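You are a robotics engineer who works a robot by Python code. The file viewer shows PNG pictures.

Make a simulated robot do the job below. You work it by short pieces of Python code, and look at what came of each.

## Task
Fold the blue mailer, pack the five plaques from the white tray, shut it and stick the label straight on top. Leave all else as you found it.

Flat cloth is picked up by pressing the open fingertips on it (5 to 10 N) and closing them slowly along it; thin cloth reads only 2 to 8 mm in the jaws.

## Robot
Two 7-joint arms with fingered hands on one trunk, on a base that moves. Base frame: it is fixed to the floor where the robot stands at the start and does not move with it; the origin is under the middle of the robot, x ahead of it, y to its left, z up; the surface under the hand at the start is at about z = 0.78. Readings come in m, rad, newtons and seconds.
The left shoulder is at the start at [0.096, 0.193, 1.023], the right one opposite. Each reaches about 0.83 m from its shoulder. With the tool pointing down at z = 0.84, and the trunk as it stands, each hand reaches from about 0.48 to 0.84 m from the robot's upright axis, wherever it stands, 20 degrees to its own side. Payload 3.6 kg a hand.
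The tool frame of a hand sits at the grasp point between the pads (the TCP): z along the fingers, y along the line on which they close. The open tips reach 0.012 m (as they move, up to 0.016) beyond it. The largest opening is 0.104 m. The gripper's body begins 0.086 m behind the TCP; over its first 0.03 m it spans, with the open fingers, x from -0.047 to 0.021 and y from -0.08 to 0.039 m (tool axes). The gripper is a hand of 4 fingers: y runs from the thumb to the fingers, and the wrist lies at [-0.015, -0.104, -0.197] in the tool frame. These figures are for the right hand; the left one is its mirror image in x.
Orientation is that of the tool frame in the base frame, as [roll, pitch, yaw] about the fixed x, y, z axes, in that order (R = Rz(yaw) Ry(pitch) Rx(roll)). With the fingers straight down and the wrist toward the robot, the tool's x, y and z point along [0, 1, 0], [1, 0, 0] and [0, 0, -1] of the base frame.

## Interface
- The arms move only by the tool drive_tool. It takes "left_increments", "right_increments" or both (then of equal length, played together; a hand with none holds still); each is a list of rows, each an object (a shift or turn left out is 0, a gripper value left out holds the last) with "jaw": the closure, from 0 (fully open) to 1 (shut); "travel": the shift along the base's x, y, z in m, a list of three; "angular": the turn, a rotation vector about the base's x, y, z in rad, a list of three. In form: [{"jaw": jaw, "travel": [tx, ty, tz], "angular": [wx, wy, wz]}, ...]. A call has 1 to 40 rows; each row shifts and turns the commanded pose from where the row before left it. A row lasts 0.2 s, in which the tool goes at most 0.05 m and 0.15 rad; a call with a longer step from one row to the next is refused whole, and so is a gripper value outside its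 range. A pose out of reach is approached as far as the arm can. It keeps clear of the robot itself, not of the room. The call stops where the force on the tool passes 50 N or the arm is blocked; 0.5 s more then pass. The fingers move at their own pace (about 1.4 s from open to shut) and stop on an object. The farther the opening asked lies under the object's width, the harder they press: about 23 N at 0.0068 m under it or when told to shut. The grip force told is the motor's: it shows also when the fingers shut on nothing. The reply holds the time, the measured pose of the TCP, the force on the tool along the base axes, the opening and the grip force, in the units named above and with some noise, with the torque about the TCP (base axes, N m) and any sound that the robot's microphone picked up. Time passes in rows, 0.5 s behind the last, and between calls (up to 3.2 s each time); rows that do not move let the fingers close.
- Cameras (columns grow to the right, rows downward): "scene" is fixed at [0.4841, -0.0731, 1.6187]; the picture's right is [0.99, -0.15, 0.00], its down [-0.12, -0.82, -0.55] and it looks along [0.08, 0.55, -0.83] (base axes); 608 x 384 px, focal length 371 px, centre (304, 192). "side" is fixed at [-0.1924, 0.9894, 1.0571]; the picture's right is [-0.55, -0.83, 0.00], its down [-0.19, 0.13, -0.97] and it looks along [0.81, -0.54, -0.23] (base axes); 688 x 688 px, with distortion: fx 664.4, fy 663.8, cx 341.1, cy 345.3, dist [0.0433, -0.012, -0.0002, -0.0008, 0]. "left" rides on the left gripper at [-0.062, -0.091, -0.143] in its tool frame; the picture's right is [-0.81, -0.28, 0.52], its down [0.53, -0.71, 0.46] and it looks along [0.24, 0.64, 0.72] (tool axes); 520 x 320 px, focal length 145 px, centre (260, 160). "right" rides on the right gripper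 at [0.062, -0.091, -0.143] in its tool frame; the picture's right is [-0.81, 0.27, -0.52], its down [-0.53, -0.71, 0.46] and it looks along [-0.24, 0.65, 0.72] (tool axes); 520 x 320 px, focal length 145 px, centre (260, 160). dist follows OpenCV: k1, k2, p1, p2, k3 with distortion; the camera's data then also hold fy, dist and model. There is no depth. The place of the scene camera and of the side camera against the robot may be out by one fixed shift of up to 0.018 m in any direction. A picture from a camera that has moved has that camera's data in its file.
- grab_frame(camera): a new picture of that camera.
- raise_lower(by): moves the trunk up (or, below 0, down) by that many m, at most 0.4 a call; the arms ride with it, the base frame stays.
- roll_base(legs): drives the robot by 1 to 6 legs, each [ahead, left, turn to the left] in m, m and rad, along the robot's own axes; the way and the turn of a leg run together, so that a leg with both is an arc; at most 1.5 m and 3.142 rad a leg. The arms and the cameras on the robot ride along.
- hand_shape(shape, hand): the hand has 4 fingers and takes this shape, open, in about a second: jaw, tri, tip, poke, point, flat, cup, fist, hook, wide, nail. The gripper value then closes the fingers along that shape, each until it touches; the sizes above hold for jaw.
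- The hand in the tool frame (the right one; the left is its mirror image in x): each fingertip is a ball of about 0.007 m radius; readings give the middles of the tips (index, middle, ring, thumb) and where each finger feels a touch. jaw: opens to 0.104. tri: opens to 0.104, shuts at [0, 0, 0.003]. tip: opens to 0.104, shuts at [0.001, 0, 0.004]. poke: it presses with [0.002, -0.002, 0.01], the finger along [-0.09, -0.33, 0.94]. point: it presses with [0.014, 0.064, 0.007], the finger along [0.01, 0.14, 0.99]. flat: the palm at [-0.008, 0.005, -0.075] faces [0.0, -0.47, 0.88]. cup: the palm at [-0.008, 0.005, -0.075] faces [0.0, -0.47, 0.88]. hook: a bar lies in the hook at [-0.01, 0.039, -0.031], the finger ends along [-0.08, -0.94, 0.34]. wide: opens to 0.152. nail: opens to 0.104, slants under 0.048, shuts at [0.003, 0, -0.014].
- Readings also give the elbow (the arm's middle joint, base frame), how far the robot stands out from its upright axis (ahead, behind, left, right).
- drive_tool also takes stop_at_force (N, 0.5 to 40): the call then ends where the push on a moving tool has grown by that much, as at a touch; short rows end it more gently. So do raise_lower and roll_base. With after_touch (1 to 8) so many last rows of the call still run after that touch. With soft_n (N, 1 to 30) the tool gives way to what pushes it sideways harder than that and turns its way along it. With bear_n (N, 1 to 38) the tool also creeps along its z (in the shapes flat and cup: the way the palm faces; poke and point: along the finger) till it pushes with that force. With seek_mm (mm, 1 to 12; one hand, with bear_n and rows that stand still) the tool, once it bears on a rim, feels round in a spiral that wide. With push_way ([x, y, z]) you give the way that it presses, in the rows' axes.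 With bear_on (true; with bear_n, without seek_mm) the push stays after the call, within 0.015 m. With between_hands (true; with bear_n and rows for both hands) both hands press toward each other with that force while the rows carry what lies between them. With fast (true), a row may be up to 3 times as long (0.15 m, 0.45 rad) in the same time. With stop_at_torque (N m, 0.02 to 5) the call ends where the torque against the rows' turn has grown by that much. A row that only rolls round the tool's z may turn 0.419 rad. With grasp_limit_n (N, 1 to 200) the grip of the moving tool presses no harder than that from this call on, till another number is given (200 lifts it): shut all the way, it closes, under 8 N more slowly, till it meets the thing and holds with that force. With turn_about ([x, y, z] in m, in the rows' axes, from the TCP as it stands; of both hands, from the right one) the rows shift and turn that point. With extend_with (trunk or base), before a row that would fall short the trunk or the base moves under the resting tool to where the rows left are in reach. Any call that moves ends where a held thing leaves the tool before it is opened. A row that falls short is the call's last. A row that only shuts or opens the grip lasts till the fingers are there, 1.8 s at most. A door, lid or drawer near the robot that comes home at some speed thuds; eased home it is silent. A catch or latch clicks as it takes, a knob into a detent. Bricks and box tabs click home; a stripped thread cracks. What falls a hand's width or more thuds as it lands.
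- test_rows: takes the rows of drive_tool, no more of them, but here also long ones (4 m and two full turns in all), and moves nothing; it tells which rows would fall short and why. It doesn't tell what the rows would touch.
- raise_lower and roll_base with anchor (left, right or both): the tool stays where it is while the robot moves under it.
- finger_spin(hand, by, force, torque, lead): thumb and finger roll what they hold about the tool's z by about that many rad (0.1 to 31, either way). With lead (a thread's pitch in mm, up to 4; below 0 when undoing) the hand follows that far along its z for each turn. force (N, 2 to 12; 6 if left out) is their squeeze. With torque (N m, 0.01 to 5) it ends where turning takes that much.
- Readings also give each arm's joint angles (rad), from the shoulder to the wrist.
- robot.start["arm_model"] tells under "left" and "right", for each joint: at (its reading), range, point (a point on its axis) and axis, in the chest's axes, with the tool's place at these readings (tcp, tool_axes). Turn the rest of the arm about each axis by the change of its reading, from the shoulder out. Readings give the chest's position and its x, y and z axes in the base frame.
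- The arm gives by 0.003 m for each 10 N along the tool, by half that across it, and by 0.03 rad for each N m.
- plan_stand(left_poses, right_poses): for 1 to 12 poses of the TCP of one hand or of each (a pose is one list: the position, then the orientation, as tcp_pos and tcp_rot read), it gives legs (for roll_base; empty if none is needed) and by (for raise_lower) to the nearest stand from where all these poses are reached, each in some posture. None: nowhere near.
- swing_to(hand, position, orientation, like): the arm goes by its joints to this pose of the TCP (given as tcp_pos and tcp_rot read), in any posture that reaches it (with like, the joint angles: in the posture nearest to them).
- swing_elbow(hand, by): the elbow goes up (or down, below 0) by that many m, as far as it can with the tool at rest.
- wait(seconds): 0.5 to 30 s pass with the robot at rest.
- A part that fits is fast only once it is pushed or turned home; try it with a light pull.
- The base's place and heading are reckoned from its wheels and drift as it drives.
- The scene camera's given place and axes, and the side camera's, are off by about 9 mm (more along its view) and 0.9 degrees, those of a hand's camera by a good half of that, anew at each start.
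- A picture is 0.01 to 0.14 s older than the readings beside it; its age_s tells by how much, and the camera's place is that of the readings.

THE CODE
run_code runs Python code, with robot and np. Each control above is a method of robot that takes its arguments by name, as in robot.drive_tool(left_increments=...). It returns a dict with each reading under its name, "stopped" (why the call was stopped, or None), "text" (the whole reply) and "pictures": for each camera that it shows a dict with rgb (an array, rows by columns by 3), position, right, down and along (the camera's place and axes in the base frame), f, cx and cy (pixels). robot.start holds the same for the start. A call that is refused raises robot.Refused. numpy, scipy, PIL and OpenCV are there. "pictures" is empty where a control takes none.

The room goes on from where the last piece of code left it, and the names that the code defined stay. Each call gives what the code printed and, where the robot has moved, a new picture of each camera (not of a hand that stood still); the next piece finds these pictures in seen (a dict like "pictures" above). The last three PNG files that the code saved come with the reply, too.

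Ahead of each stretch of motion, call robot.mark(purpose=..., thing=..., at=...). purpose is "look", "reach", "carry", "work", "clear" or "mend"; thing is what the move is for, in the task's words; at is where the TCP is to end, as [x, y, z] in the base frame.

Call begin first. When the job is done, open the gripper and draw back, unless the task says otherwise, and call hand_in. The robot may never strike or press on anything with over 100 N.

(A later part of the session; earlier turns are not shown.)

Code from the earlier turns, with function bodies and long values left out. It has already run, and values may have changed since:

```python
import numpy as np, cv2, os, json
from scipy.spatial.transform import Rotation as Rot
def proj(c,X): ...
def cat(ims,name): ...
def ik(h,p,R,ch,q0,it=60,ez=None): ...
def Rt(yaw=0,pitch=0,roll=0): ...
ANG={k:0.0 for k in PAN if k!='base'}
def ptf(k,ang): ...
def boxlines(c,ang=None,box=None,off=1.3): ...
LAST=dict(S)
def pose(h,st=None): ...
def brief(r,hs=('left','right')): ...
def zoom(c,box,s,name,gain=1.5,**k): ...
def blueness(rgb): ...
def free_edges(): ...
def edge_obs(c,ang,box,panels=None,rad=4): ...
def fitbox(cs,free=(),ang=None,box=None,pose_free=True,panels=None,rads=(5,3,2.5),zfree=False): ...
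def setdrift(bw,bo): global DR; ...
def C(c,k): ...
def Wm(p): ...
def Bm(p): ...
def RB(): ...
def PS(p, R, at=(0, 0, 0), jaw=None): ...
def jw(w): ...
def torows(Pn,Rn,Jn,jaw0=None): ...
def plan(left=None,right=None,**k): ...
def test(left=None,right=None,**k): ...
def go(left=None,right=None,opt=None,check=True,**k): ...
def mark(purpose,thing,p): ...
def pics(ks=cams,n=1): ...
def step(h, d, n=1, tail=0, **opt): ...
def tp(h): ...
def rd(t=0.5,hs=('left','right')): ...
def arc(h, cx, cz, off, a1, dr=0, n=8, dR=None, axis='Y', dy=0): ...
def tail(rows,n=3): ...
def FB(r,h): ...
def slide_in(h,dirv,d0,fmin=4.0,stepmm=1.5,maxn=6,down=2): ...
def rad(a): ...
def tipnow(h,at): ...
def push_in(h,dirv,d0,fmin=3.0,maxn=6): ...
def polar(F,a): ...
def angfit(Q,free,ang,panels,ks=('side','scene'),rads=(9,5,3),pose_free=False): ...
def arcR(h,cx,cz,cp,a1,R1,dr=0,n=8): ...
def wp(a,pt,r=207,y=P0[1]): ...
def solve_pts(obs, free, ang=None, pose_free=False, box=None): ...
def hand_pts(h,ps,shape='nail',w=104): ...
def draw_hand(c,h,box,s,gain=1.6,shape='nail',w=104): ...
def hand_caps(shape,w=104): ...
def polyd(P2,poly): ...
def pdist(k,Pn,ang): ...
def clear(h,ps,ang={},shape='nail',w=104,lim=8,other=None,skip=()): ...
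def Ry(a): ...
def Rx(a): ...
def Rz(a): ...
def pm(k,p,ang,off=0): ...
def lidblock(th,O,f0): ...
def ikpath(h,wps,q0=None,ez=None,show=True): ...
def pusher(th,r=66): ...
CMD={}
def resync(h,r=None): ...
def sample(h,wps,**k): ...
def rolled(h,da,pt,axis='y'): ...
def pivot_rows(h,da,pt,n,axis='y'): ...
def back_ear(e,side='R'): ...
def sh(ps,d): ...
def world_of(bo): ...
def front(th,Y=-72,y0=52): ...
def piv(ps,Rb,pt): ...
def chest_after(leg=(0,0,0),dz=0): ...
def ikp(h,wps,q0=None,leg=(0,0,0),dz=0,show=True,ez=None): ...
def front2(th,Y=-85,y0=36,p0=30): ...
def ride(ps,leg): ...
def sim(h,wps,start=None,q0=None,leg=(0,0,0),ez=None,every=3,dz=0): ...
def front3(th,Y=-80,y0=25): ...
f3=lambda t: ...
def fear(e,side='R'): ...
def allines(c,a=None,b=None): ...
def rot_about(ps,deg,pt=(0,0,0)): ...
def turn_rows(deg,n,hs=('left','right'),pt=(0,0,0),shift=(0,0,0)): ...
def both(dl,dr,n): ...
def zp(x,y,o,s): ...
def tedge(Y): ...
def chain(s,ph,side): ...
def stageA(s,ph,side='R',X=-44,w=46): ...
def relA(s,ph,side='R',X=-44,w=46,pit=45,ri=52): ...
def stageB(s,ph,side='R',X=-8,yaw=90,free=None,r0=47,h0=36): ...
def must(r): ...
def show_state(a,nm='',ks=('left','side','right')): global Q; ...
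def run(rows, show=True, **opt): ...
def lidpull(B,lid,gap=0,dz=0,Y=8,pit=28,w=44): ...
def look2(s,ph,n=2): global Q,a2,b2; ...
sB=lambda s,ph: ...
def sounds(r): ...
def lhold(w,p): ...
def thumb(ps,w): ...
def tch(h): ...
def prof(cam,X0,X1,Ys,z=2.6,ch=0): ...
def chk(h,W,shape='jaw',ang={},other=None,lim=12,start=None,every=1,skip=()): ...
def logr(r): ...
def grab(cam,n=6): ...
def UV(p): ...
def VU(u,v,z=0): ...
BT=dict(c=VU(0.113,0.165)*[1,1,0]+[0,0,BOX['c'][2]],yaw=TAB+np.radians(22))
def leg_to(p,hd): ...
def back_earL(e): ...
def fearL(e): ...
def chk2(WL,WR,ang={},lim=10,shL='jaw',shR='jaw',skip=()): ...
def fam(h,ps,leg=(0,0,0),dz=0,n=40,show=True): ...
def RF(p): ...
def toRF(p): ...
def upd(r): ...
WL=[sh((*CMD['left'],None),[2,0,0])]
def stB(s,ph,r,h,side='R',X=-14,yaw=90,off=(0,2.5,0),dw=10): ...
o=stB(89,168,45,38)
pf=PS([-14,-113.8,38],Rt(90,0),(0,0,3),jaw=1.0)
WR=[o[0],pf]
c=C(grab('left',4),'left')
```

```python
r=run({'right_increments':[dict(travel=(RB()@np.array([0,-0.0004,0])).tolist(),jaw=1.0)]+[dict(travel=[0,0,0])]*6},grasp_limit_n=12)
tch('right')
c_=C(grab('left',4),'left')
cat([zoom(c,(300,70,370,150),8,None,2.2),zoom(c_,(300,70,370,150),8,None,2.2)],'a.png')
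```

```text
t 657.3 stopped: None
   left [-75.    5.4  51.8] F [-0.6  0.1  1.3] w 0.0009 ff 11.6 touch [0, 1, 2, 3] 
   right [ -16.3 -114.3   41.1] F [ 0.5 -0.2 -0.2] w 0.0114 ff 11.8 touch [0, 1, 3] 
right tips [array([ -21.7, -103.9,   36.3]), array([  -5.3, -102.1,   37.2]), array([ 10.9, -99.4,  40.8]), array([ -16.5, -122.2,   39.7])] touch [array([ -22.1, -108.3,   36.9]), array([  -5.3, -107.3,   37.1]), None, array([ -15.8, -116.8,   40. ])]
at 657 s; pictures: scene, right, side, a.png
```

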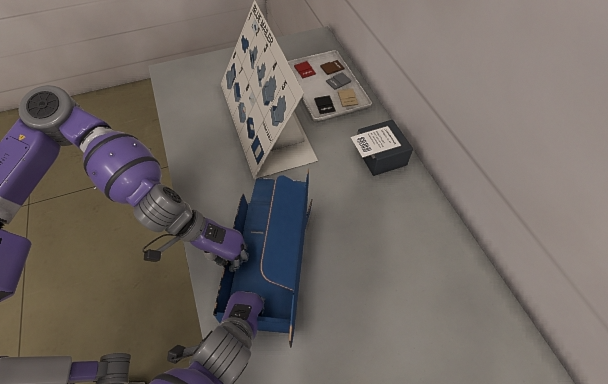

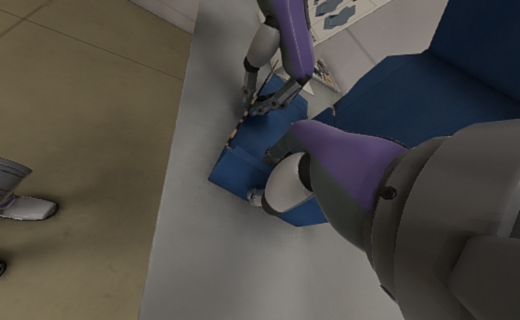

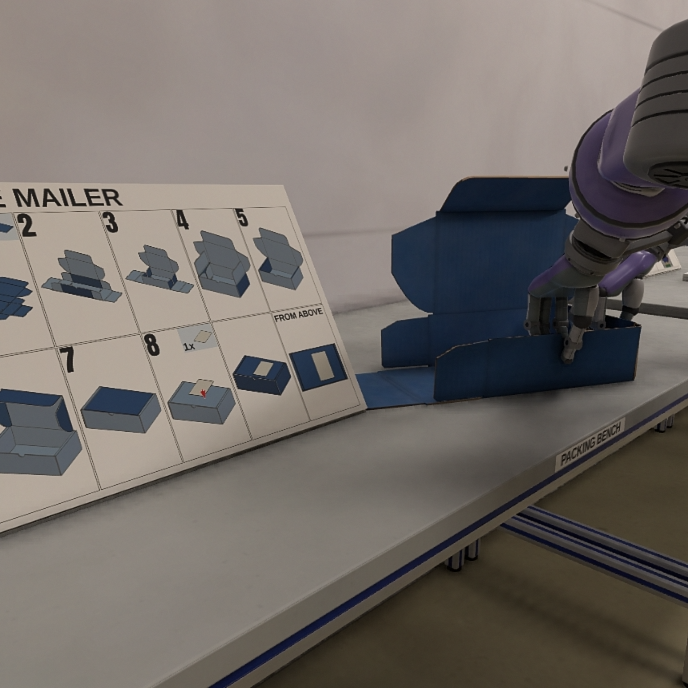

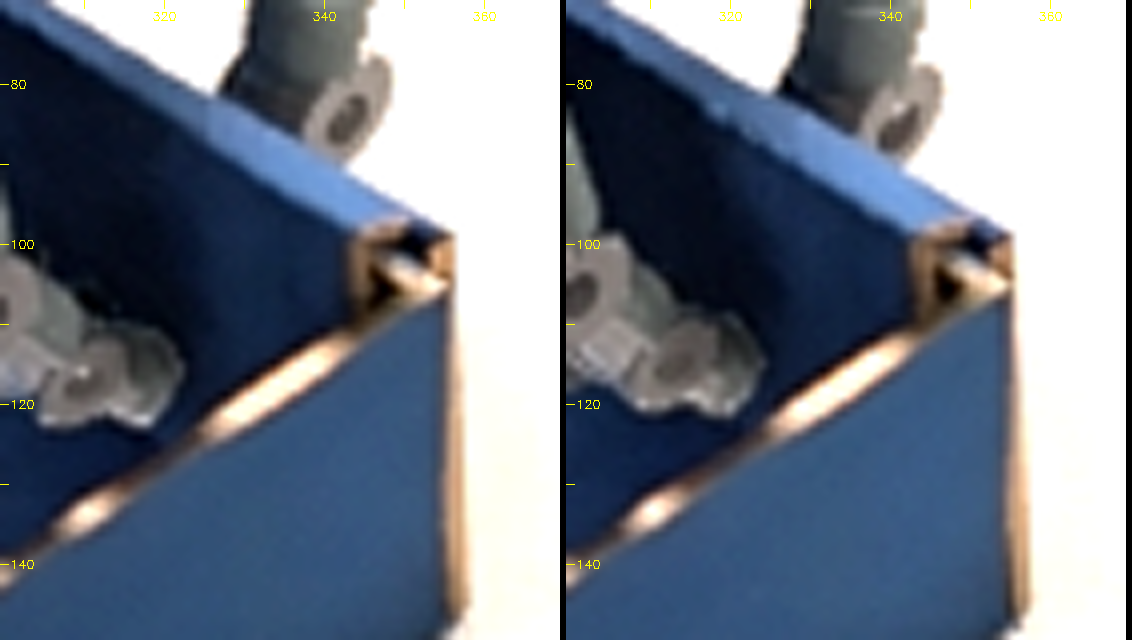

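```python
print(LAST['left_joint angles'],LAST['right_joint angles'])
ANG.update(sR=90,tR=80,iR=100,F=88,B=84.5)
oth=hand_pts('right',sh(pose('right'),[0,-2,0]),'jaw',10)
res=[]
for yaw in(-40,-30,-20,-10,0,10,20):
  for pit in(15,25,35,45):
    for roll in(-20,-10,0,10):
      w=16;ps=PS([-64,-114.5,89.5],Rt(yaw,pit,roll),(-6,w/2+7,4))
      Pn,Rr,N=hand_pts('left',ps,'jaw',w)
      D=(np.linalg.norm(Pn[:,None]-oth[0][None],axis=2)-Rr[:,None]-oth[1][None]).min()
      th=Bm(ps[0]+ps[1]@np.array([0,-w/2-7.5,2.5])/1000);mid=Bm(ps[0]+ps[1]@np.array([11,w/2+7,4])/1000)
      q,e,pts=ik('left',ps[0],ps[1],chest_after(),LAST['left_joint angles'])
      if D>6 and e<0.001:res.append((round(D),yaw,pit,roll,th.round(),mid.round(),q.round(2),round(np.linalg.norm(pts[5]-pts[1]),3)))
for x in res:print(x)
```

```text
[-0.367, 2.039, 0.906, 2.065, 1.229, -0.841, 0.876] [2.546, 0.159, -2.119, 1.335, -0.75, 0.637, 2.559]
(7, -40, 45, 10, array([-78., -95.,  70.]), array([ -55., -100.,   92.]), array([-1.12,  1.8 ,  1.42,  2.26, -0.77, -0.2 ,  1.99]), np.float64(0.31))
(6, -30, 25, 10, array([-86., -95.,  79.]), array([-57., -99.,  92.]), array([-0.57,  1.95,  1.08,  2.37,  0.55, -0.59,  1.02]), np.float64(0.282))
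(6, -30, 35, 0, array([-83., -96.,  73.]), array([ -55., -100.,   90.]), array([-0.83,  1.83,  1.24,  2.28,  0.37, -0.26,  1.13]), np.float64(0.303))
(11, -30, 35, 10, array([-84., -96.,  74.]), array([-57., -99.,  92.]), array([-0.81,  1.86,  1.21,  2.39,  0.11, -0.52,  1.28]), np.float64(0.275))
(9, -30, 45, 0, array([-81., -98.,  69.]), array([ -55., -100.,   90.]), array([-1.12,  1.8 ,  1.41,  2.27, -0.63, -0.24,  1.99]), np.float64(0.306))
(12, -30, 45, 10, array([-81., -98.,  70.]), array([-57., -99.,  92.]), array([-1.07,  1.82,  1.32,  2.38, -0.45, -0.5 ,  1.69]), np.float64(0.278))
(7, -20, 25, 0, array([-89., -99.,  78.]), array([-58., -99.,  90.]), array([-0.52,  1.95,  1.02,  2.36,  0.54, -0.59,  1.22]), np.float64(0.283))
(11, -20, 25, 10, array([-89., -99.,  79.]), array([-59., -98.,  92.]), array([-0.57,  2.02,  1.07,  2.44,  0.41, -0.86,  1.28]), np.float64(0.261))
(9, -20, 35, -10, array([ -86., -100.,   72.]), array([-57., -99.,  87.]), array([-0.9 ,  1.82,  1.29,  2.29,  0.27, -0.29,  1.36]), np.float64(0.301))
(13, -20, 35, 0, array([ -86., -100.,   73.]), array([-58., -99.,  90.]), array([-0.83,  1.86,  1.22,  2.4 ,  0.12, -0.56,  1.43]), np.float64(0.273))
(16, -20, 35, 10, array([ -87., -100.,   74.]), array([-60., -98.,  92.]), array([-0.79,  1.94,  1.16,  2.48,  0.03, -0.85,  1.44]), np.float64(0.251))
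(7, -20, 45, -20, array([ -82., -101.,   67.]), array([ -55., -101.,   85.]), array([-1.12,  1.81,  1.39,  2.16,  1.44,  0.17,  0.13]), np.float64(0.336))
(10, -20, 45, -10, array([ -82., -101.,   68.]), array([-56., -99.,  87.]), array([-1.12,  1.8 ,  1.39,  2.28, -0.65, -0.29,  2.12]), np.float64(0.303))
(14, -20, 45, 0, array([ -83., -101.,   69.]), array([-58., -99.,  90.]), array([-1.06,  1.83,  1.31,  2.39, -0.42, -0.55,  1.79]), np.float64(0.275))
(18, -20, 45, 10, array([ -84., -101.,   70.]), array([-60., -98.,  92.]), array([-1.03,  1.91,  1.25,  2.48, -0.38, -0.85,  1.63]), np.float64(0.252))
(7, -10, 15, 0, array([ -92., -103.,   83.]), array([-61., -98.,  90.]), array([-0.4 ,  2.12,  1.  ,  2.36,  0.79, -0.85,  1.31]), np.float64(0.285))
(10, -10, 15, 10, array([ -93., -104.,   84.]), array([-62., -98.,  92.]), array([-0.4 ,  2.23,  1.02,  2.4 ,  0.71, -1.06,  1.37]), np.float64(0.273))
(8, -10, 25, -20, array([ -90., -104.,   76.]), array([-59., -99.,  84.]), array([-0.62,  1.88,  1.08,  2.28,  0.65, -0.36,  1.3 ]), np.float64(0.305))
(10, -10, 25, -10, array([ -90., -104.,   77.]), array([-60., -98.,  87.]), array([-0.57,  1.93,  1.05,  2.37,  0.49, -0.61,  1.42]), np.float64(0.281))
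(13, -10, 25, 0, array([ -91., -104.,   78.]), array([-61., -98.,  90.]), array([-0.59,  2.01,  1.09,  2.44,  0.43, -0.87,  1.44]), np.float64(0.262))
(13, -10, 35, -20, array([ -87., -104.,   71.]), array([-58., -99.,  85.]), array([-1.01,  1.81,  1.38,  2.31,  0.1 , -0.32,  1.64]), np.float64(0.298))
(16, -10, 35, -10, array([ -88., -104.,   72.]), array([-59., -98.,  87.]), array([-0.87,  1.86,  1.24,  2.41,  0.06, -0.59,  1.62]), np.float64(0.271))
(19, -10, 35, 0, array([ -88., -104.,   73.]), array([-61., -98.,  90.]), array([-0.81,  1.95,  1.18,  2.48,  0.05, -0.88,  1.58]), np.float64(0.25))
(12, -10, 45, -20, array([ -84., -105.,   67.]), array([-57., -99.,  85.]), array([-1.12,  1.8 ,  1.35,  2.29, -0.74, -0.37,  2.31]), np.float64(0.301))
(16, -10, 45, -10, array([ -84., -105.,   68.]), array([-59., -98.,  87.]), array([-1.03,  1.84,  1.25,  2.4 , -0.46, -0.62,  1.95]), np.float64(0.272))
(20, -10, 45, 0, array([ -85., -105.,   69.]), array([-61., -98.,  90.]), array([-1.04,  1.92,  1.26,  2.48, -0.36, -0.9 ,  1.74]), np.float64(0.25))
(7, 0, 15, -20, array([ -93., -108.,   81.]), array([-62., -99.,  84.]), array([-0.49,  1.98,  1.04,  2.32,  0.8 , -0.64,  1.45]), np.float64(0.294))
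(10, 0, 15, -10, array([ -94., -108.,   82.]), array([-63., -98.,  87.]), array([-0.44,  2.08,  1.03,  2.37,  0.75, -0.85,  1.5 ]), np.float64(0.281))
(12, 0, 15, 0, array([ -94., -109.,   83.]), array([-64., -98.,  90.]), array([-0.41,  2.2 ,  1.02,  2.4 ,  0.73, -1.05,  1.55]), np.float64(0.274))
(13, 0, 15, 10, array([ -94., -109.,   84.]), array([-65., -98.,  92.]), array([-0.39,  2.35,  1.02,  2.4 ,  0.74, -1.25,  1.58]), np.float64(0.272))
(14, 0, 25, -20, array([ -91., -108.,   76.]), array([-62., -99.,  84.]), array([-0.64,  1.91,  1.09,  2.39,  0.37, -0.62,  1.66]), np.float64(0.276))
(17, 0, 25, -10, array([ -92., -108.,   77.]), array([-63., -98.,  87.]), array([-0.64,  1.99,  1.13,  2.45,  0.39, -0.89,  1.63]), np.float64(0.259))
(19, 0, 35, -20, array([ -89., -108.,   71.]), array([-61., -99.,  85.]), array([-0.97,  1.85,  1.3 ,  2.42, -0.04, -0.64,  1.82]), np.float64(0.268))
(18, 0, 45, -20, array([ -85., -108.,   67.]), array([-60., -99.,  85.]), array([-1.07,  1.85,  1.25,  2.41, -0.53, -0.68,  2.11]), np.float64(0.271))
(13, 10, 15, -20, array([ -94., -114.,   81.]), array([-65., -99.,  84.]), array([-0.51,  2.03,  1.06,  2.4 ,  0.64, -0.86,  1.74]), np.float64(0.273))
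(14, 10, 15, -10, array([ -94., -114.,   82.]), array([-66., -98.,  87.]), array([-0.45,  2.16,  1.05,  2.41,  0.69, -1.07,  1.75]), np.float64(0.269))
(15, 10, 15, 0, array([ -94., -114.,   83.]), array([-67., -98.,  90.]), array([-0.42,  2.31,  1.05,  2.41,  0.75, -1.25,  1.75]), np.float64(0.271))
(15, 10, 15, 10, array([ -95., -114.,   84.]), array([-68., -98.,  92.]), array([-0.39,  2.47,  1.03,  2.38,  0.82, -1.41,  1.76]), np.float64(0.279))
(19, 10, 25, -20, array([ -92., -113.,   76.]), array([-64., -98.,  84.]), array([-0.72,  1.97,  1.17,  2.47,  0.29, -0.93,  1.83]), np.float64(0.254))
(23, 10, 25, 10, array([ -93., -114.,   79.]), array([-68., -98.,  92.]), array([-0.5 ,  2.47,  1.03,  2.47,  0.55, -1.58,  1.88]), np.float64(0.255))
(16, 20, 15, -20, array([ -94., -119.,   81.]), array([-68., -99.,  84.]), array([-0.54,  2.12,  1.1 ,  2.45,  0.59, -1.11,  1.96]), np.float64(0.259))
(15, 20, 15, -10, array([ -94., -119.,   82.]), array([-69., -99.,  87.]), array([-0.47,  2.28,  1.08,  2.43,  0.7 , -1.28,  1.95]), np.float64(0.264))
(15, 20, 15, 0, array([ -94., -119.,   83.]), array([-70., -99.,  90.]), array([-0.42,  2.43,  1.06,  2.39,  0.82, -1.42,  1.94]), np.float64(0.276))
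(14, 20, 15, 10, array([ -94., -119.,   84.]), array([-70., -99.,  92.]), array([-0.59,  2.51,  1.26,  2.32,  0.86, -1.7 ,  1.79]), np.float64(0.293))
(22, 20, 25, 0, array([ -93., -119.,   78.]), array([-70., -99.,  90.]), array([-0.53,  2.45,  1.06,  2.47,  0.55, -1.6 ,  2.03]), np.float64(0.254))
(21, 20, 25, 10, array([ -93., -119.,   79.]), array([-71., -99.,  92.]), array([-0.79,  2.51,  1.35,  2.4 ,  0.56, -1.9 ,  1.79]), np.float64(0.272))
at 657 s; pictures: none, as the robot has not moved
```

```python
r=step('right',[0,-1.5,0],2)
RT=Rt(-20,28,3);w=22
pt=PS([-63,-114.5,96],RT,(-6,w/2+7,4),jaw=jw(w))
WL=[PS([-76,5,54],Rt(0,0),jaw=jw(24)),PS([-77,3,96],Rt(-3,4),jaw=jw(w)),PS([-84,-50,108],Rt(-14,20,2)),sh(pt,[0,0,8]),pt]
oth=hand_pts('right',pose('right'),'jaw',10)
chk('left',WL,other=oth,lim=4)
assert test(WL,None)
mark('mend','mailer right wall top',sh(pt,[0,0,-7]))
r=must(run(plan(WL,None),grasp_limit_n=200))
r=step('left',[0,0,-12],6,stop_at_force=4)
tch('left');tch('right')
c=C(grab('left',4),'left')
zoom(c,(200,100,340,260),6,'a.png',2.2)
```

```text
!! right off its command by [-3.9  1.   0.8]
t 657.9 stopped: None
   left [-74.9   5.   52. ] F [-0.2  0.4  1.9] w 0.0009 ff 12.6 touch [0, 1, 2, 3] 
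   right [ -17.9 -114.7   41.8] F [0.6 0.6 0.2] w 0.0114 ff 11.5 touch [0, 1, 3] 
   0 [-74.   5.  52.] ['th-F -5', 'f-F 2']
   1 [-75.   5.  52.] ['th-F -0']
   6 [-82. -23. 106.] ['f-other palm 38']
   7 [-84. -43. 108.] ['f-other palm 27']
   8 [-82. -69. 107.] ['f-other palm 18']
   9 [-79. -98. 103.] ['f-other palm 7']
   10 [ -78. -103.   91.] ['f-other palm 8']
10 rows: ['every row is in reach']
t 661.0 stopped: None
   left [ -79.1 -102.7   90.9] F [0.  0.2 0.4] w 0.0233 ff 0.0 touch [] 
   right [ -17.7 -115.    42.1] F [ 0.   0.6 -0.5] w 0.0096 ff 12.3 touch [0, 1, 3] 
  >> ["stopped in row 6 (left hand): the force on the tool changed by as much as was asked; the commanded pose now lies on the row's line, as far along as the tool got"]
t 662.6 stopped: stopped in row 6 (left hand): the force on the tool changed by as much as was asked; the commanded pose now lies on the row's line, as far along as the tool got
   left [ -78.5 -102.9   87.1] F [-0.2 -0.8  1.9] w 0.0223 ff 0.1 touch [0] 
   right [ -15.8 -115.4   41.7] F [0.4 0.1 0.1] w 0.0096 ff 12.1 touch [0, 1, 3] 
left tips [array([ -62.2, -113.7,   90.9]), array([-58.3, -98.3,  93.1]), array([-54.2, -83.4,  97. ]), array([-92.1, -98. ,  76.4])] touch [array([ -58.6, -112.8,   85.3]), None, None, None]
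right tips [array([ -21.2, -105. ,   37. ]), array([  -4.8, -103.8,   37.2]), array([  12.2, -101. ,   41.5]), array([ -15.8, -123.2,   39.6])] touch [array([ -21. , -109. ,   37.4]), array([  -5.1, -108.9,   37.9]), None, array([ -15.6, -119.3,   40.7])]
at 663 s; pictures: scene, left, side, a.png
```

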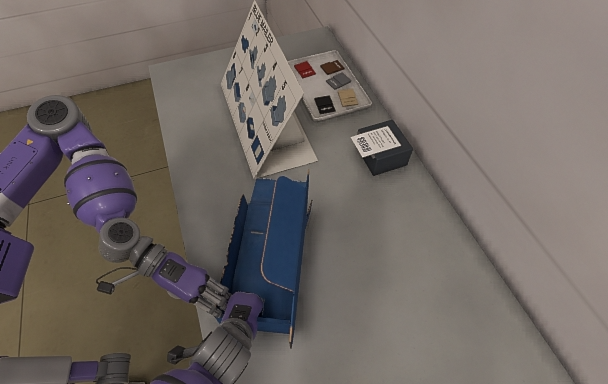

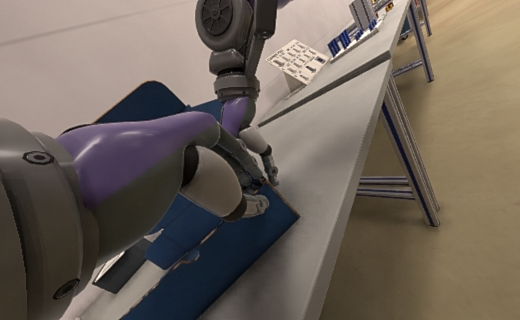

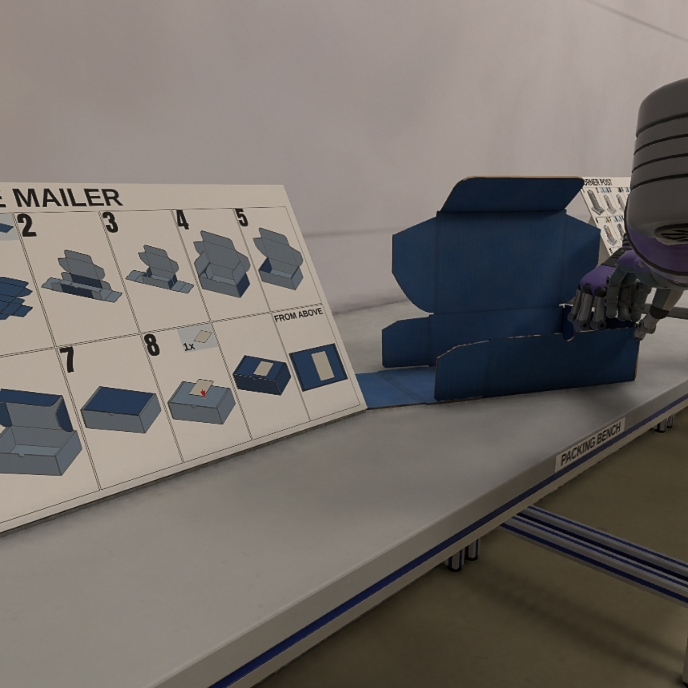

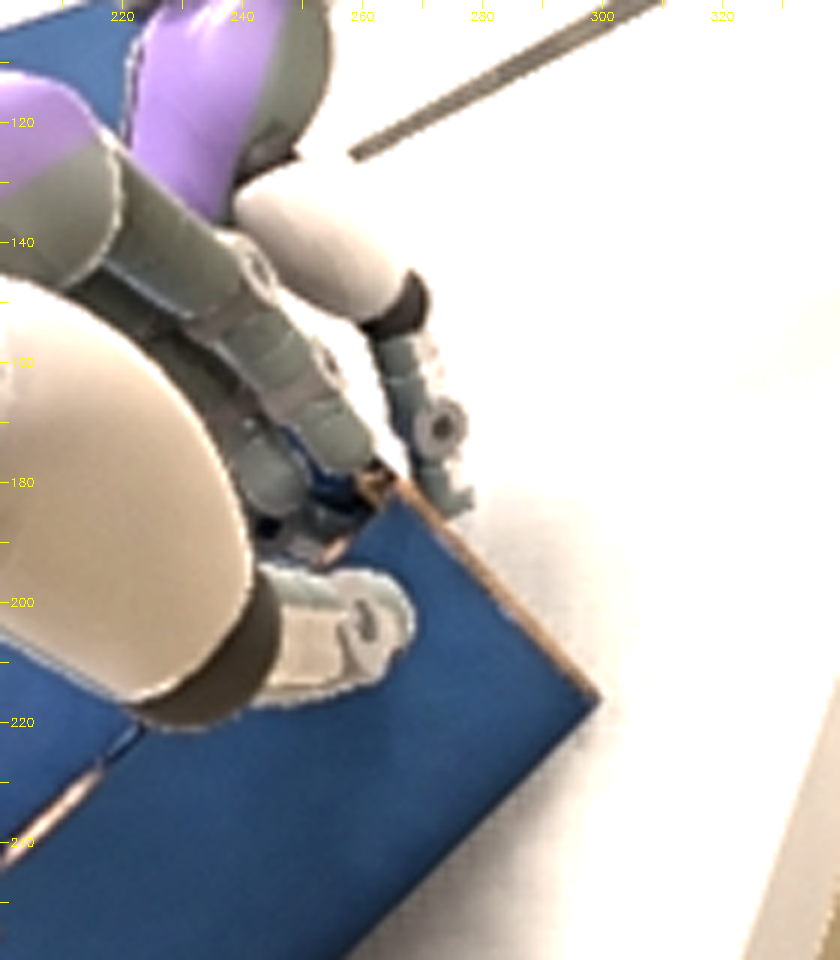

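```python
Z=lambda h,n:{h+'_increments':[dict(travel=[0,0,0])]*n}
r=run(Z('left',7),bear_n=24,bear_on=True,push_way=[0,0,-1])
tch('left');tch('right')
c_=C(grab('left',4),'left')
cat([zoom(c,(235,150,305,225),8,None,2.2),zoom(c_,(235,150,305,225),8,None,2.2)],'a.png')
```

```text
NEW KEYS {'heard': 'click, click'}
  SOUND: heard: click, click
  !! left off its command by [-2.   0.6  5.2]
  >> ['heard: click, click']
t 664.5 stopped: None
   left [ -79.8 -104.1   82.9] F [-4.5  1.7 18.6] w 0.0219 ff 0.0 touch [0] bear
   right [ -18.6 -116.5   40.6] F [2.1 0.3 0. ] w 0.0093 ff 11.9 touch [0, 1, 2, 3] 
left tips [array([ -63.7, -116.4,   87.5]), array([-59.9, -99.4,  89.6]), array([-55.9, -84.5,  93.5]), array([-93.1, -99.3,  71.7])] touch [array([ -57.5, -114.2,   82.9]), None, None, None]
right tips [array([ -24.7, -104.7,   36.2]), array([  -8.6, -104.1,   35.2]), array([   9.4, -102.1,   40.4]), array([ -18.6, -124.3,   38.5])] touch [array([ -24.5, -109.8,   35.9]), array([  -7.9, -108.9,   35.6]), array([   9.5, -108. ,   40.9]), array([ -18.7, -120.1,   39.4])]
at 665 s; pictures: scene, left, side, a.png
```

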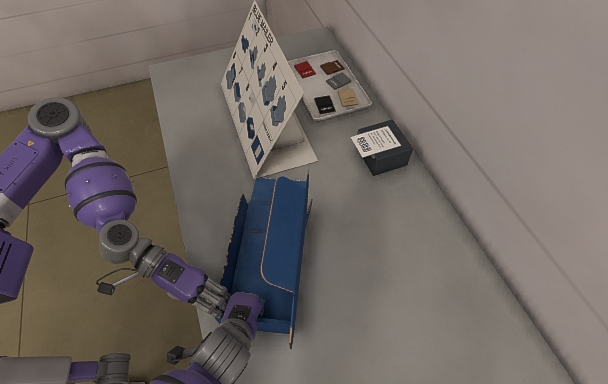

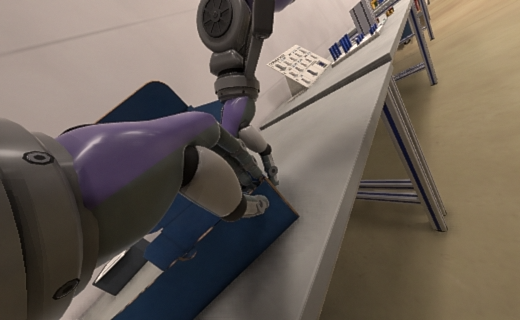

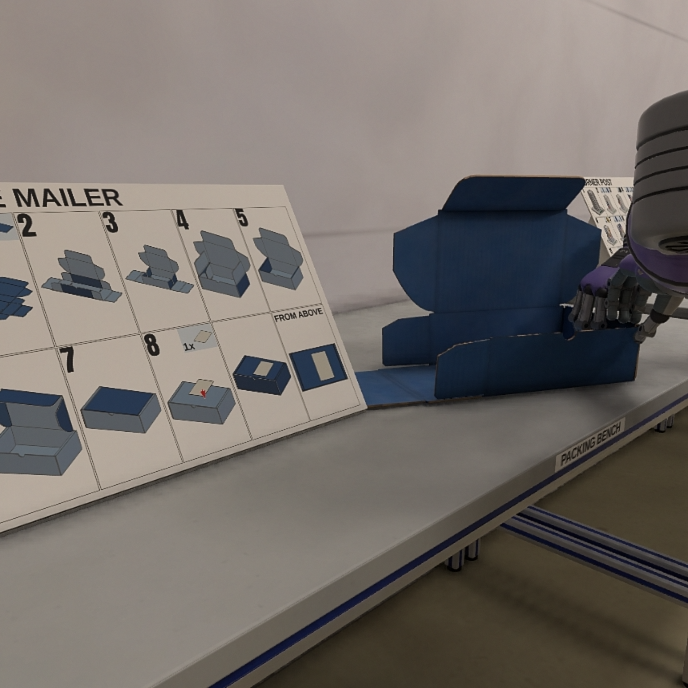

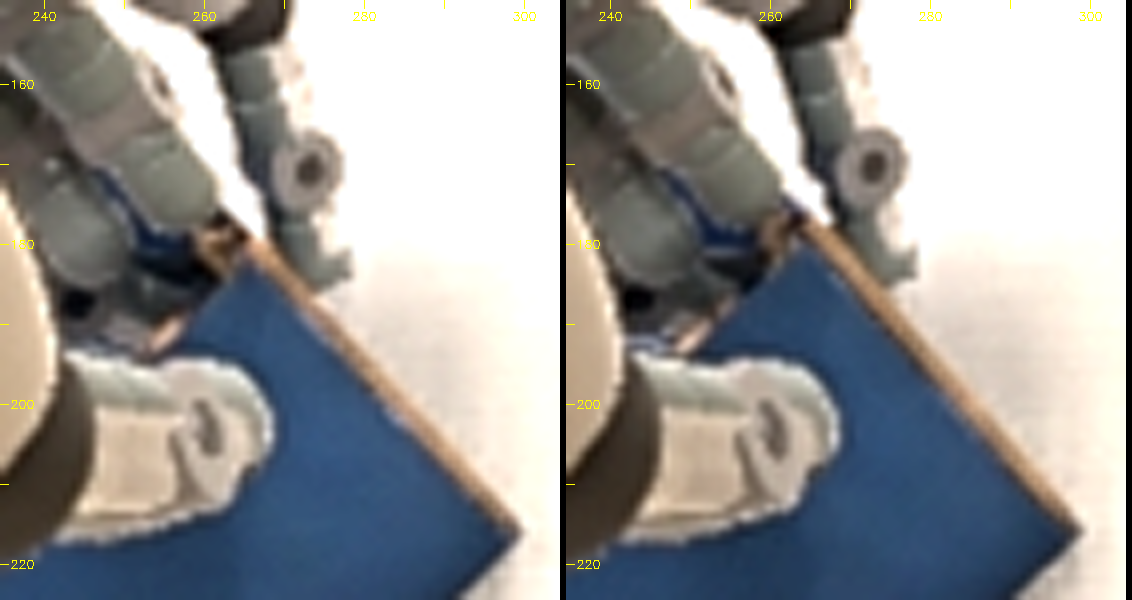

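```python
resync('left')
p0=pose('left')
WL=[sh(p0,[0,0,14]),PS([-92,-60,118],Rt(-14,20,2)),PS([-100,40,140],Rt(0,12,0))]
assert test(WL,None)
mark('clear','mailer right wall',WL[-1])
r=must(run(plan(WL,None)))
c=C(grab('left',6),'left')
r=run({'right_increments':[dict(jaw=jw(24))]+[dict(travel=[0,0,0])]*3},grasp_limit_n=200)
tch('right')
r=upd(robot.wait(seconds=1.0))
c_=C(grab('left',6),'left')
u=proj(c_,Wm([-20,-113,45])[None])[0].astype(int);bx=(u[0]-55,u[1]-50,u[0]+55,u[1]+50)
cat([zoom(c,bx,5,None,2.5),zoom(c_,bx,5,None,2.5)],'a.png')
```

```text
7 rows: ['every row is in reach']
  !! left off its command by [ 0.7  2.1 -7.3]
t 666.4 stopped: None
   left [-99.3  42.1 132.7] F [ 0.8  0.3 -0.5] w 0.0228 ff 0.0 touch [] 
   right [ -16.9 -116.1   42. ] F [-1.2 -0.6 -1.1] w 0.0103 ff 12.4 touch [0, 1, 2, 3] 
t 668.2 stopped: None
   left [-99.4  40.7 131.9] F [-0.  -0.   0.1] w 0.0228 ff 0.0 touch [] 
   right [ -16.9 -116.1   42.2] F [ 0.1  0.1 -0.2] w 0.0233 ff 0.1 touch [] 
right tips [array([-23.5, -97.5,  37.6]), array([ -6.4, -96.4,  37.7]), array([ 11.1, -97.3,  42.3]), array([ -17.5, -136. ,   39.2])] touch []
at 669 s; pictures: scene, right, left, side, a.png
```

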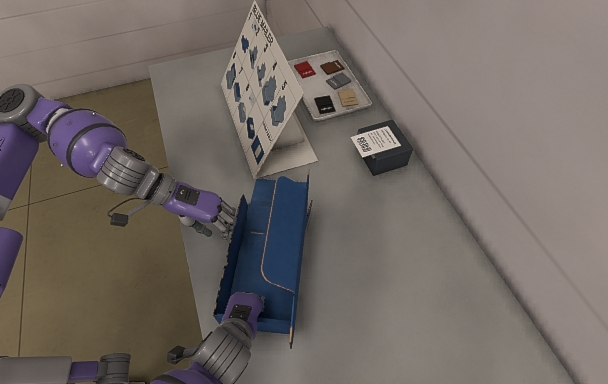

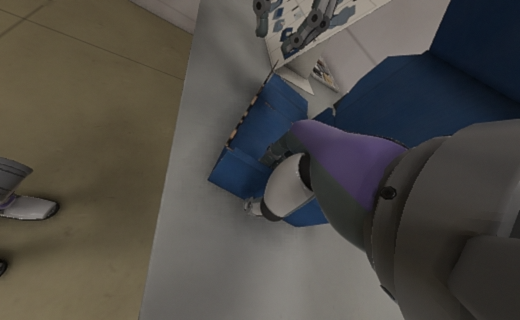

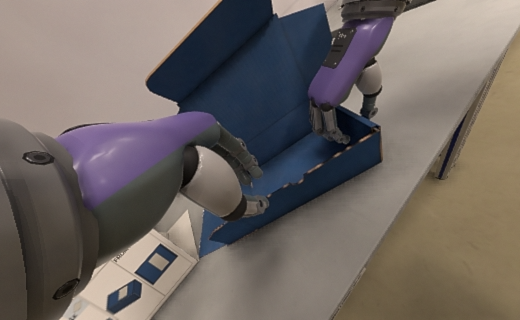

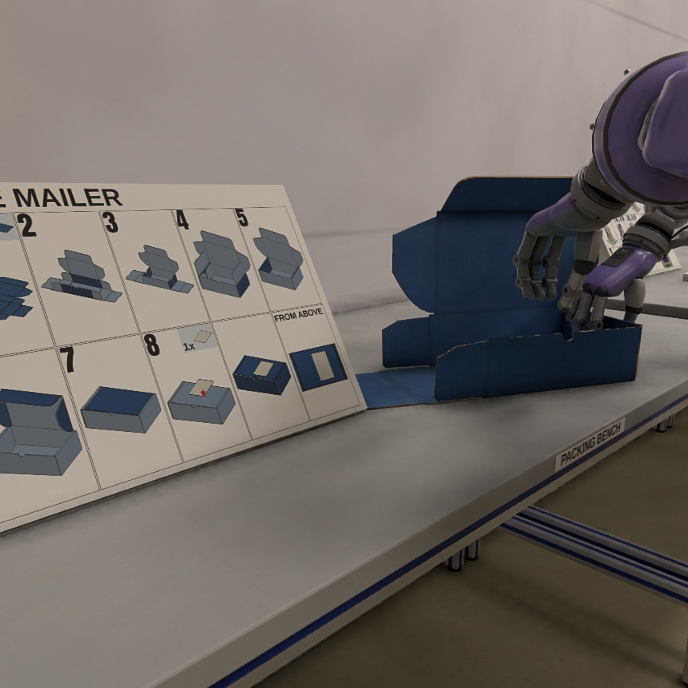

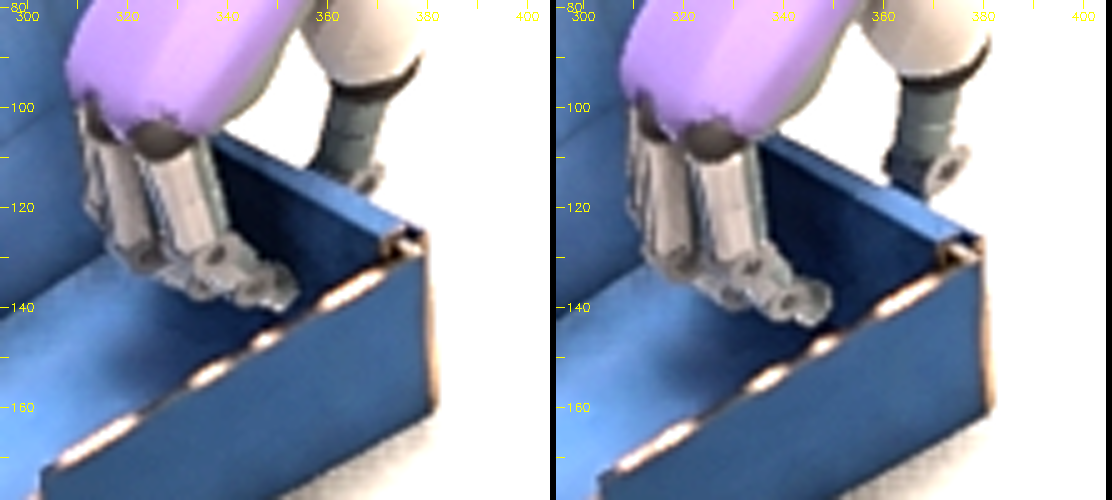

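```python
resync('left');resync('right')
ANG.update(sR=90,tR=88,iR=92,F=88,B=85,lid=3,tuck=49,wL=2,eBL=-3,eFL=-3)
P=pics(['side','scene'],4)
a2,b2=fitbox([P['side'],P['scene'],c_],free=['B','lid','tuck','eBL','eFL','F'],panels=['B','wL','eBL','eFL','F','sL','iL','lid','tuck','base','sR'],pose_free=True,rads=(4,3,2))
cat([zoom(c_,(140,0,400,260),2,None,2.0,lines=allines(c_,a2,b2)),zoom(P['side'],(340,160,688,420),2,None,1.8,lines=boxlines(P['side'],a2,b2))],'a.png')
BOX=b2;ANG.update({k:float(v) for k,v in a2.items()})
RH=Rt(74,0);HP=[-14,-30]
WR=[PS([-19,-116,100],Rt(90,0)),PS([-32,-88,112],Rt(84,0),jaw=jw(46)),PS([-40,-40,100],Rt(76,0),jaw=jw(64))]
WR2=[PS([-28,-32,58],RH,jaw=jw(70)),PS([*HP,22],RH)]
pw=Bm(RF([0.42,0.40,1.00]))
WL=[PS((np.array([-100,40,135])+pw)/2+[-15,0,0],Rt(5,18,-12),jaw=jw(60)),PS(pw,Rt(12,25,-30),jaw=jw(104))]
chk2(WL,WR+WR2,lim=8)
print(test(WL,WR),test(None,WR+WR2))
hp=PS([*HP,14],RH);rot=np.degrees(BT['yaw']-BOX['yaw']);sft=BT['c']-BOX['c'];print(rot,sft)
Wrot=[(lambda q:(q[0]+sft*s_,q[1],None))(rot_about(hp,rot*t)) for t,s_ in((0.1,0.35),(0.4,0.8),(0.7,1),(1,1))]
print(test(None,WR+WR2+Wrot))
```

```text
fit n [110, 100, 88] rms 0.79 dxy,yaw,z [0.51 2.17 0.48 0.  ] {'B': np.float64(84.9), 'lid': np.float64(3.6), 'tuck': np.float64(50.1), 'eBL': np.float64(-2.5), 'eFL': np.float64(-3.4), 'F': np.float64(88.1)}
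0 L [-99.  39. 132.] [] R [ -18. -118.   42.] ['f-iR 6']
1 L [-115.   48.  139.] [] R [ -18. -118.   69.] ['f-iR 6']
8 rows: ['every row is in reach']
9 rows: ['every row is in reach']
True True
48.05051948143052 [-0.03788055 -0.08249817 -0.00000084]
18 rows: ['every row is in reach']
True
at 669 s; pictures: scene, side, a.png
```

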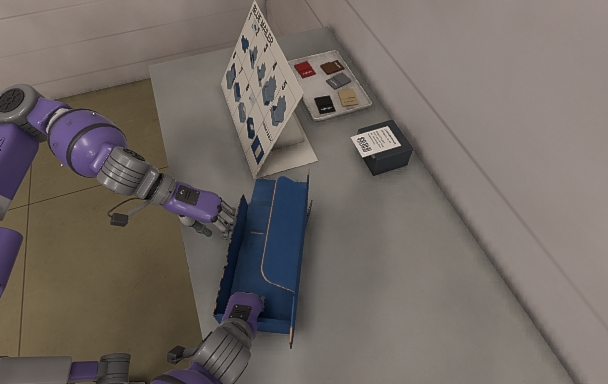

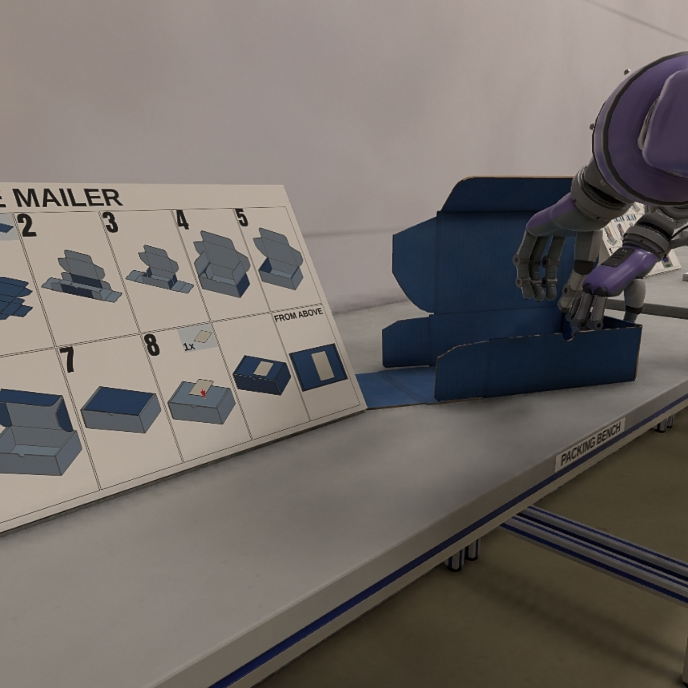

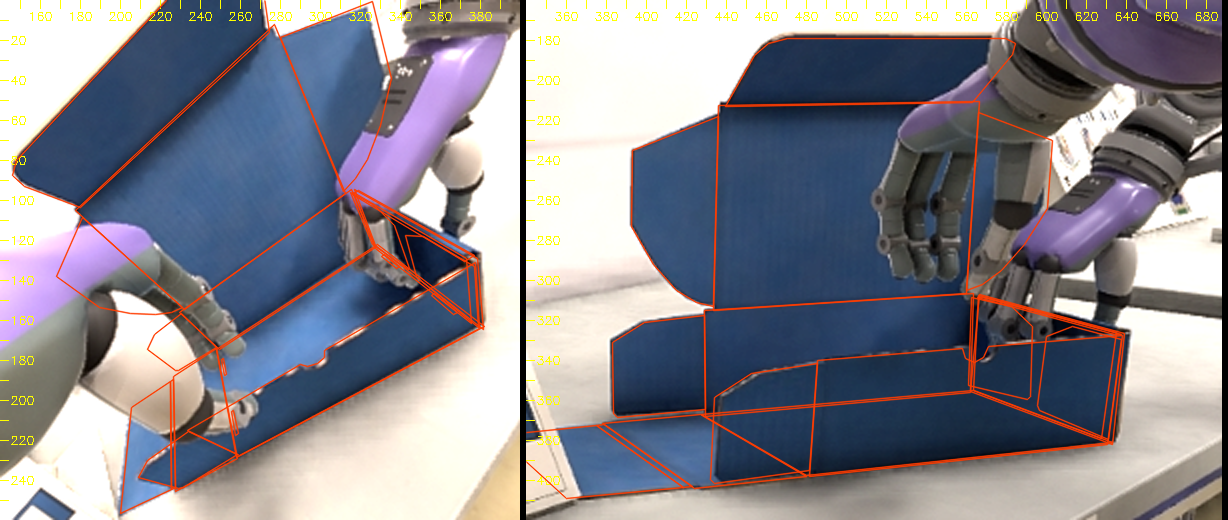

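```python
WR[0]=PS([-19,-117.5,100],Rt(90,0))
mark('reach','mailer floor',WR2[-1])
r=must(run(plan(WL,WR)))
P=pics(['right','side'],3)
cat([zoom(P['right'],(160,80,380,300),3,None,2.2,lines=allines(P['right'])),zoom(P['side'],(500,240,688,420),3,None,2.2)],'a.png')
```

```text
t 671.3 stopped: None
   left [-236.9  150.4  218.9] F [ 0.8  0.  -0.3] w 0.0916 ff 0.1 touch [] 
   right [-40.3 -39.5 101.1] F [-0.2 -0.6  0.4] w 0.0624 ff 0.0 touch []
at 673 s; pictures: scene, right, left, side, a.png
```

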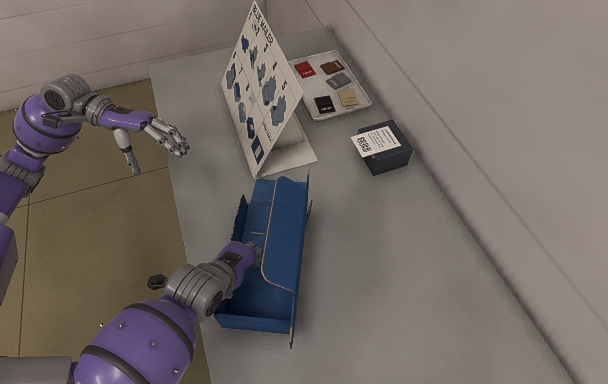

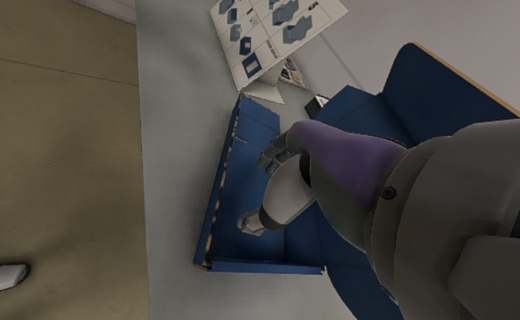

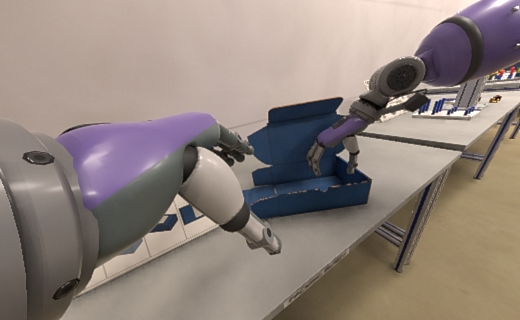

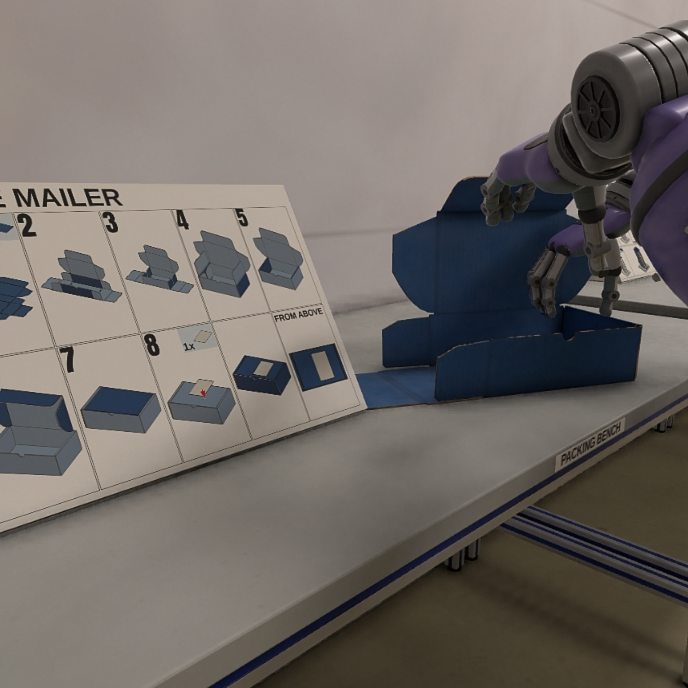

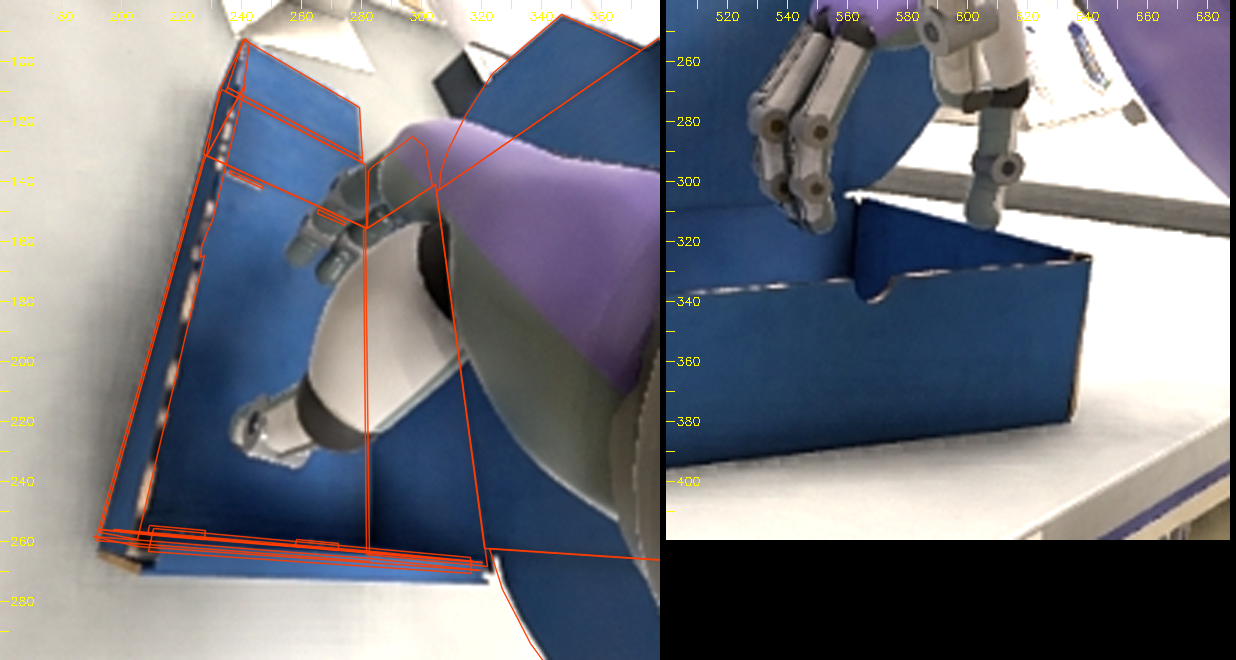

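```python
WR2=[PS([-28,-32,58],RH,jaw=jw(70)),PS([*HP,24],RH)]
assert test(None,WR2)
r=must(run(plan(None,WR2)))
r=step('right',[0,0,-14],6,stop_at_force=4)
r=run(Z('right',4),bear_n=9,bear_on=True)
tch('right')
```

```text
3 rows: ['every row is in reach']
t 676.5 stopped: None
   left [-236.4  150.1  219.1] F [-0.6  1.4  0.1] w 0.0978 ff 0.0 touch [] 
   right [-16.6 -29.1  25.7] F [-1.   0.3 -0.6] w 0.0701 ff 0.0 touch [] 
  >> ["stopped in row 6 (right hand): the force on the tool changed by as much as was asked; the commanded pose now lies on the row's line, as far along as the tool got"]
t 678.5 stopped: stopped in row 6 (right hand): the force on the tool changed by as much as was asked; the commanded pose now lies on the row's line, as far along as the tool got
   left [-236.7  150.2  219.2] F [ 0.2  0.8 -0.1] w 0.0978 ff 0.0 touch [] 
   right [-15.1 -30.   15.3] F [-0.3  0.1  1.4] w 0.0705 ff 0.0 touch [1] 
t 679.8 stopped: None
   left [-237.   150.   219.3] F [-0.   0.1  0.2] w 0.0978 ff 0.0 touch [] 
   right [-15.1 -28.3  14.3] F [ 0.9 -0.4  6.5] w 0.0705 ff 0.0 touch [1, 3] bear
right tips [array([-9.5, 13.4, 11.3]), array([ 7.2,  9.8, 10. ]), array([23.5,  3.7, 14.6]), array([-27. , -70.6,  10.5])] touch [None, array([4.2, 9.7, 2.6]), None, array([-32.3, -74.1,   2.7])]
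at 680 s; pictures: scene, right, side
```

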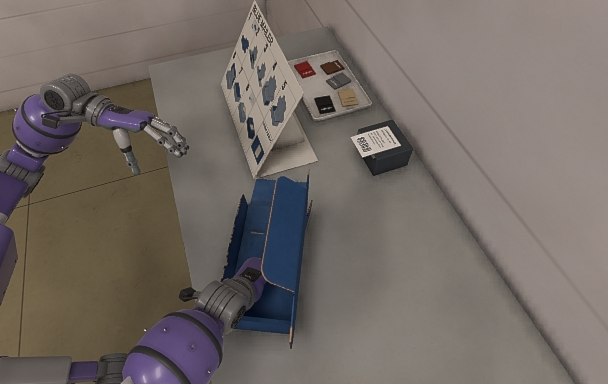

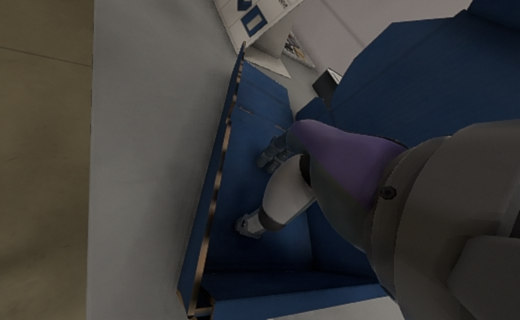

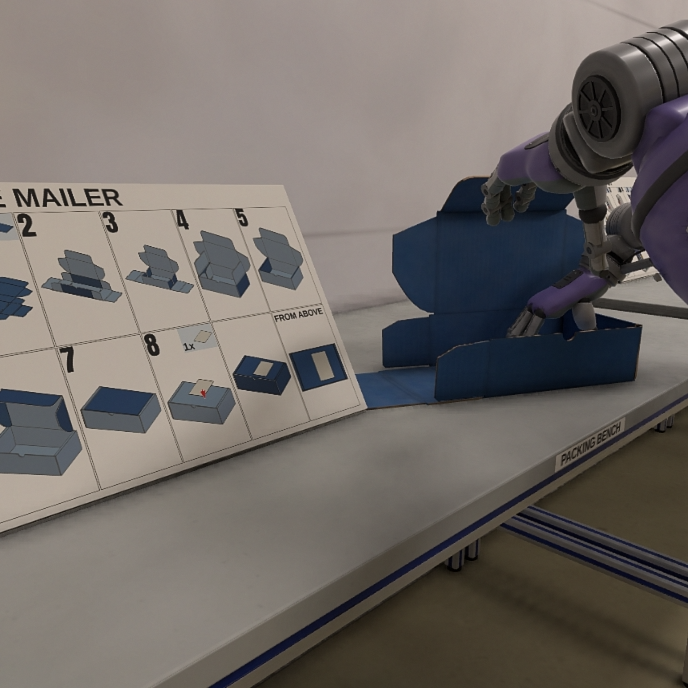

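```python
def boxmove(h,b0,b1,fr,start):
    rot=np.degrees(b1['yaw']-b0['yaw']);sft=b1['c']-b0['c'];out=[]
    for t,s_ in fr:
        Q=Rot.from_euler('z',rot*t,degrees=True).as_matrix();c0=b0['c']*[1,1,0]
        out.append((c0+Q@(start[0]-c0)+sft*[1,1,0]*s_,Q@start[1],None))
    return out
B0=dict(BOX);st=CMD['right']
Wm_=boxmove('right',B0,BT,((0.08,0.35),(0.4,0.8)),st)
assert test(None,Wm_)
mark('carry','blue mailer',boxmove('right',B0,BT,((1,1),),st)[0])
r=run(plan(None,Wm_,v=0.015,w=0.06),bear_n=10,bear_on=True)
tch('right')
BOX=dict(c=B0['c']+(BT['c']-B0['c'])*0.8,yaw=B0['yaw']+(BT['yaw']-B0['yaw'])*0.4)
P=pics(['side','scene','left'],3)
cat([zoom(P['scene'],(160,160,340,384),3,None,1.5,lines=boxlines(P['scene'])),zoom(P['left'],(220,70,420,250),3,None,1.8,lines=boxlines(P['left']))],'a.png')
```

```text
5 rows: ['every row is in reach']
t 684.4 stopped: None
   left [-236.9  150.5  218.8] F [ 0.2  0.5 -1.1] w 0.0978 ff 0.0 touch [] 
   right [ -18.  -101.8   14.7] F [-1.8  2.9 11. ] w 0.0697 ff 0.1 touch [1, 3] bear
right tips [array([-26.1, -60.5,  11.5]), array([ -8.8, -60.7,  11.1]), array([  8.2, -59.1,  14.8]), array([ -17.6, -142.3,   10.9])] touch [None, array([-12.6, -59.8,   2.7]), None, array([ -20.6, -147.8,    1.8])]
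at 687 s; pictures: scene, right, side, a.png
```

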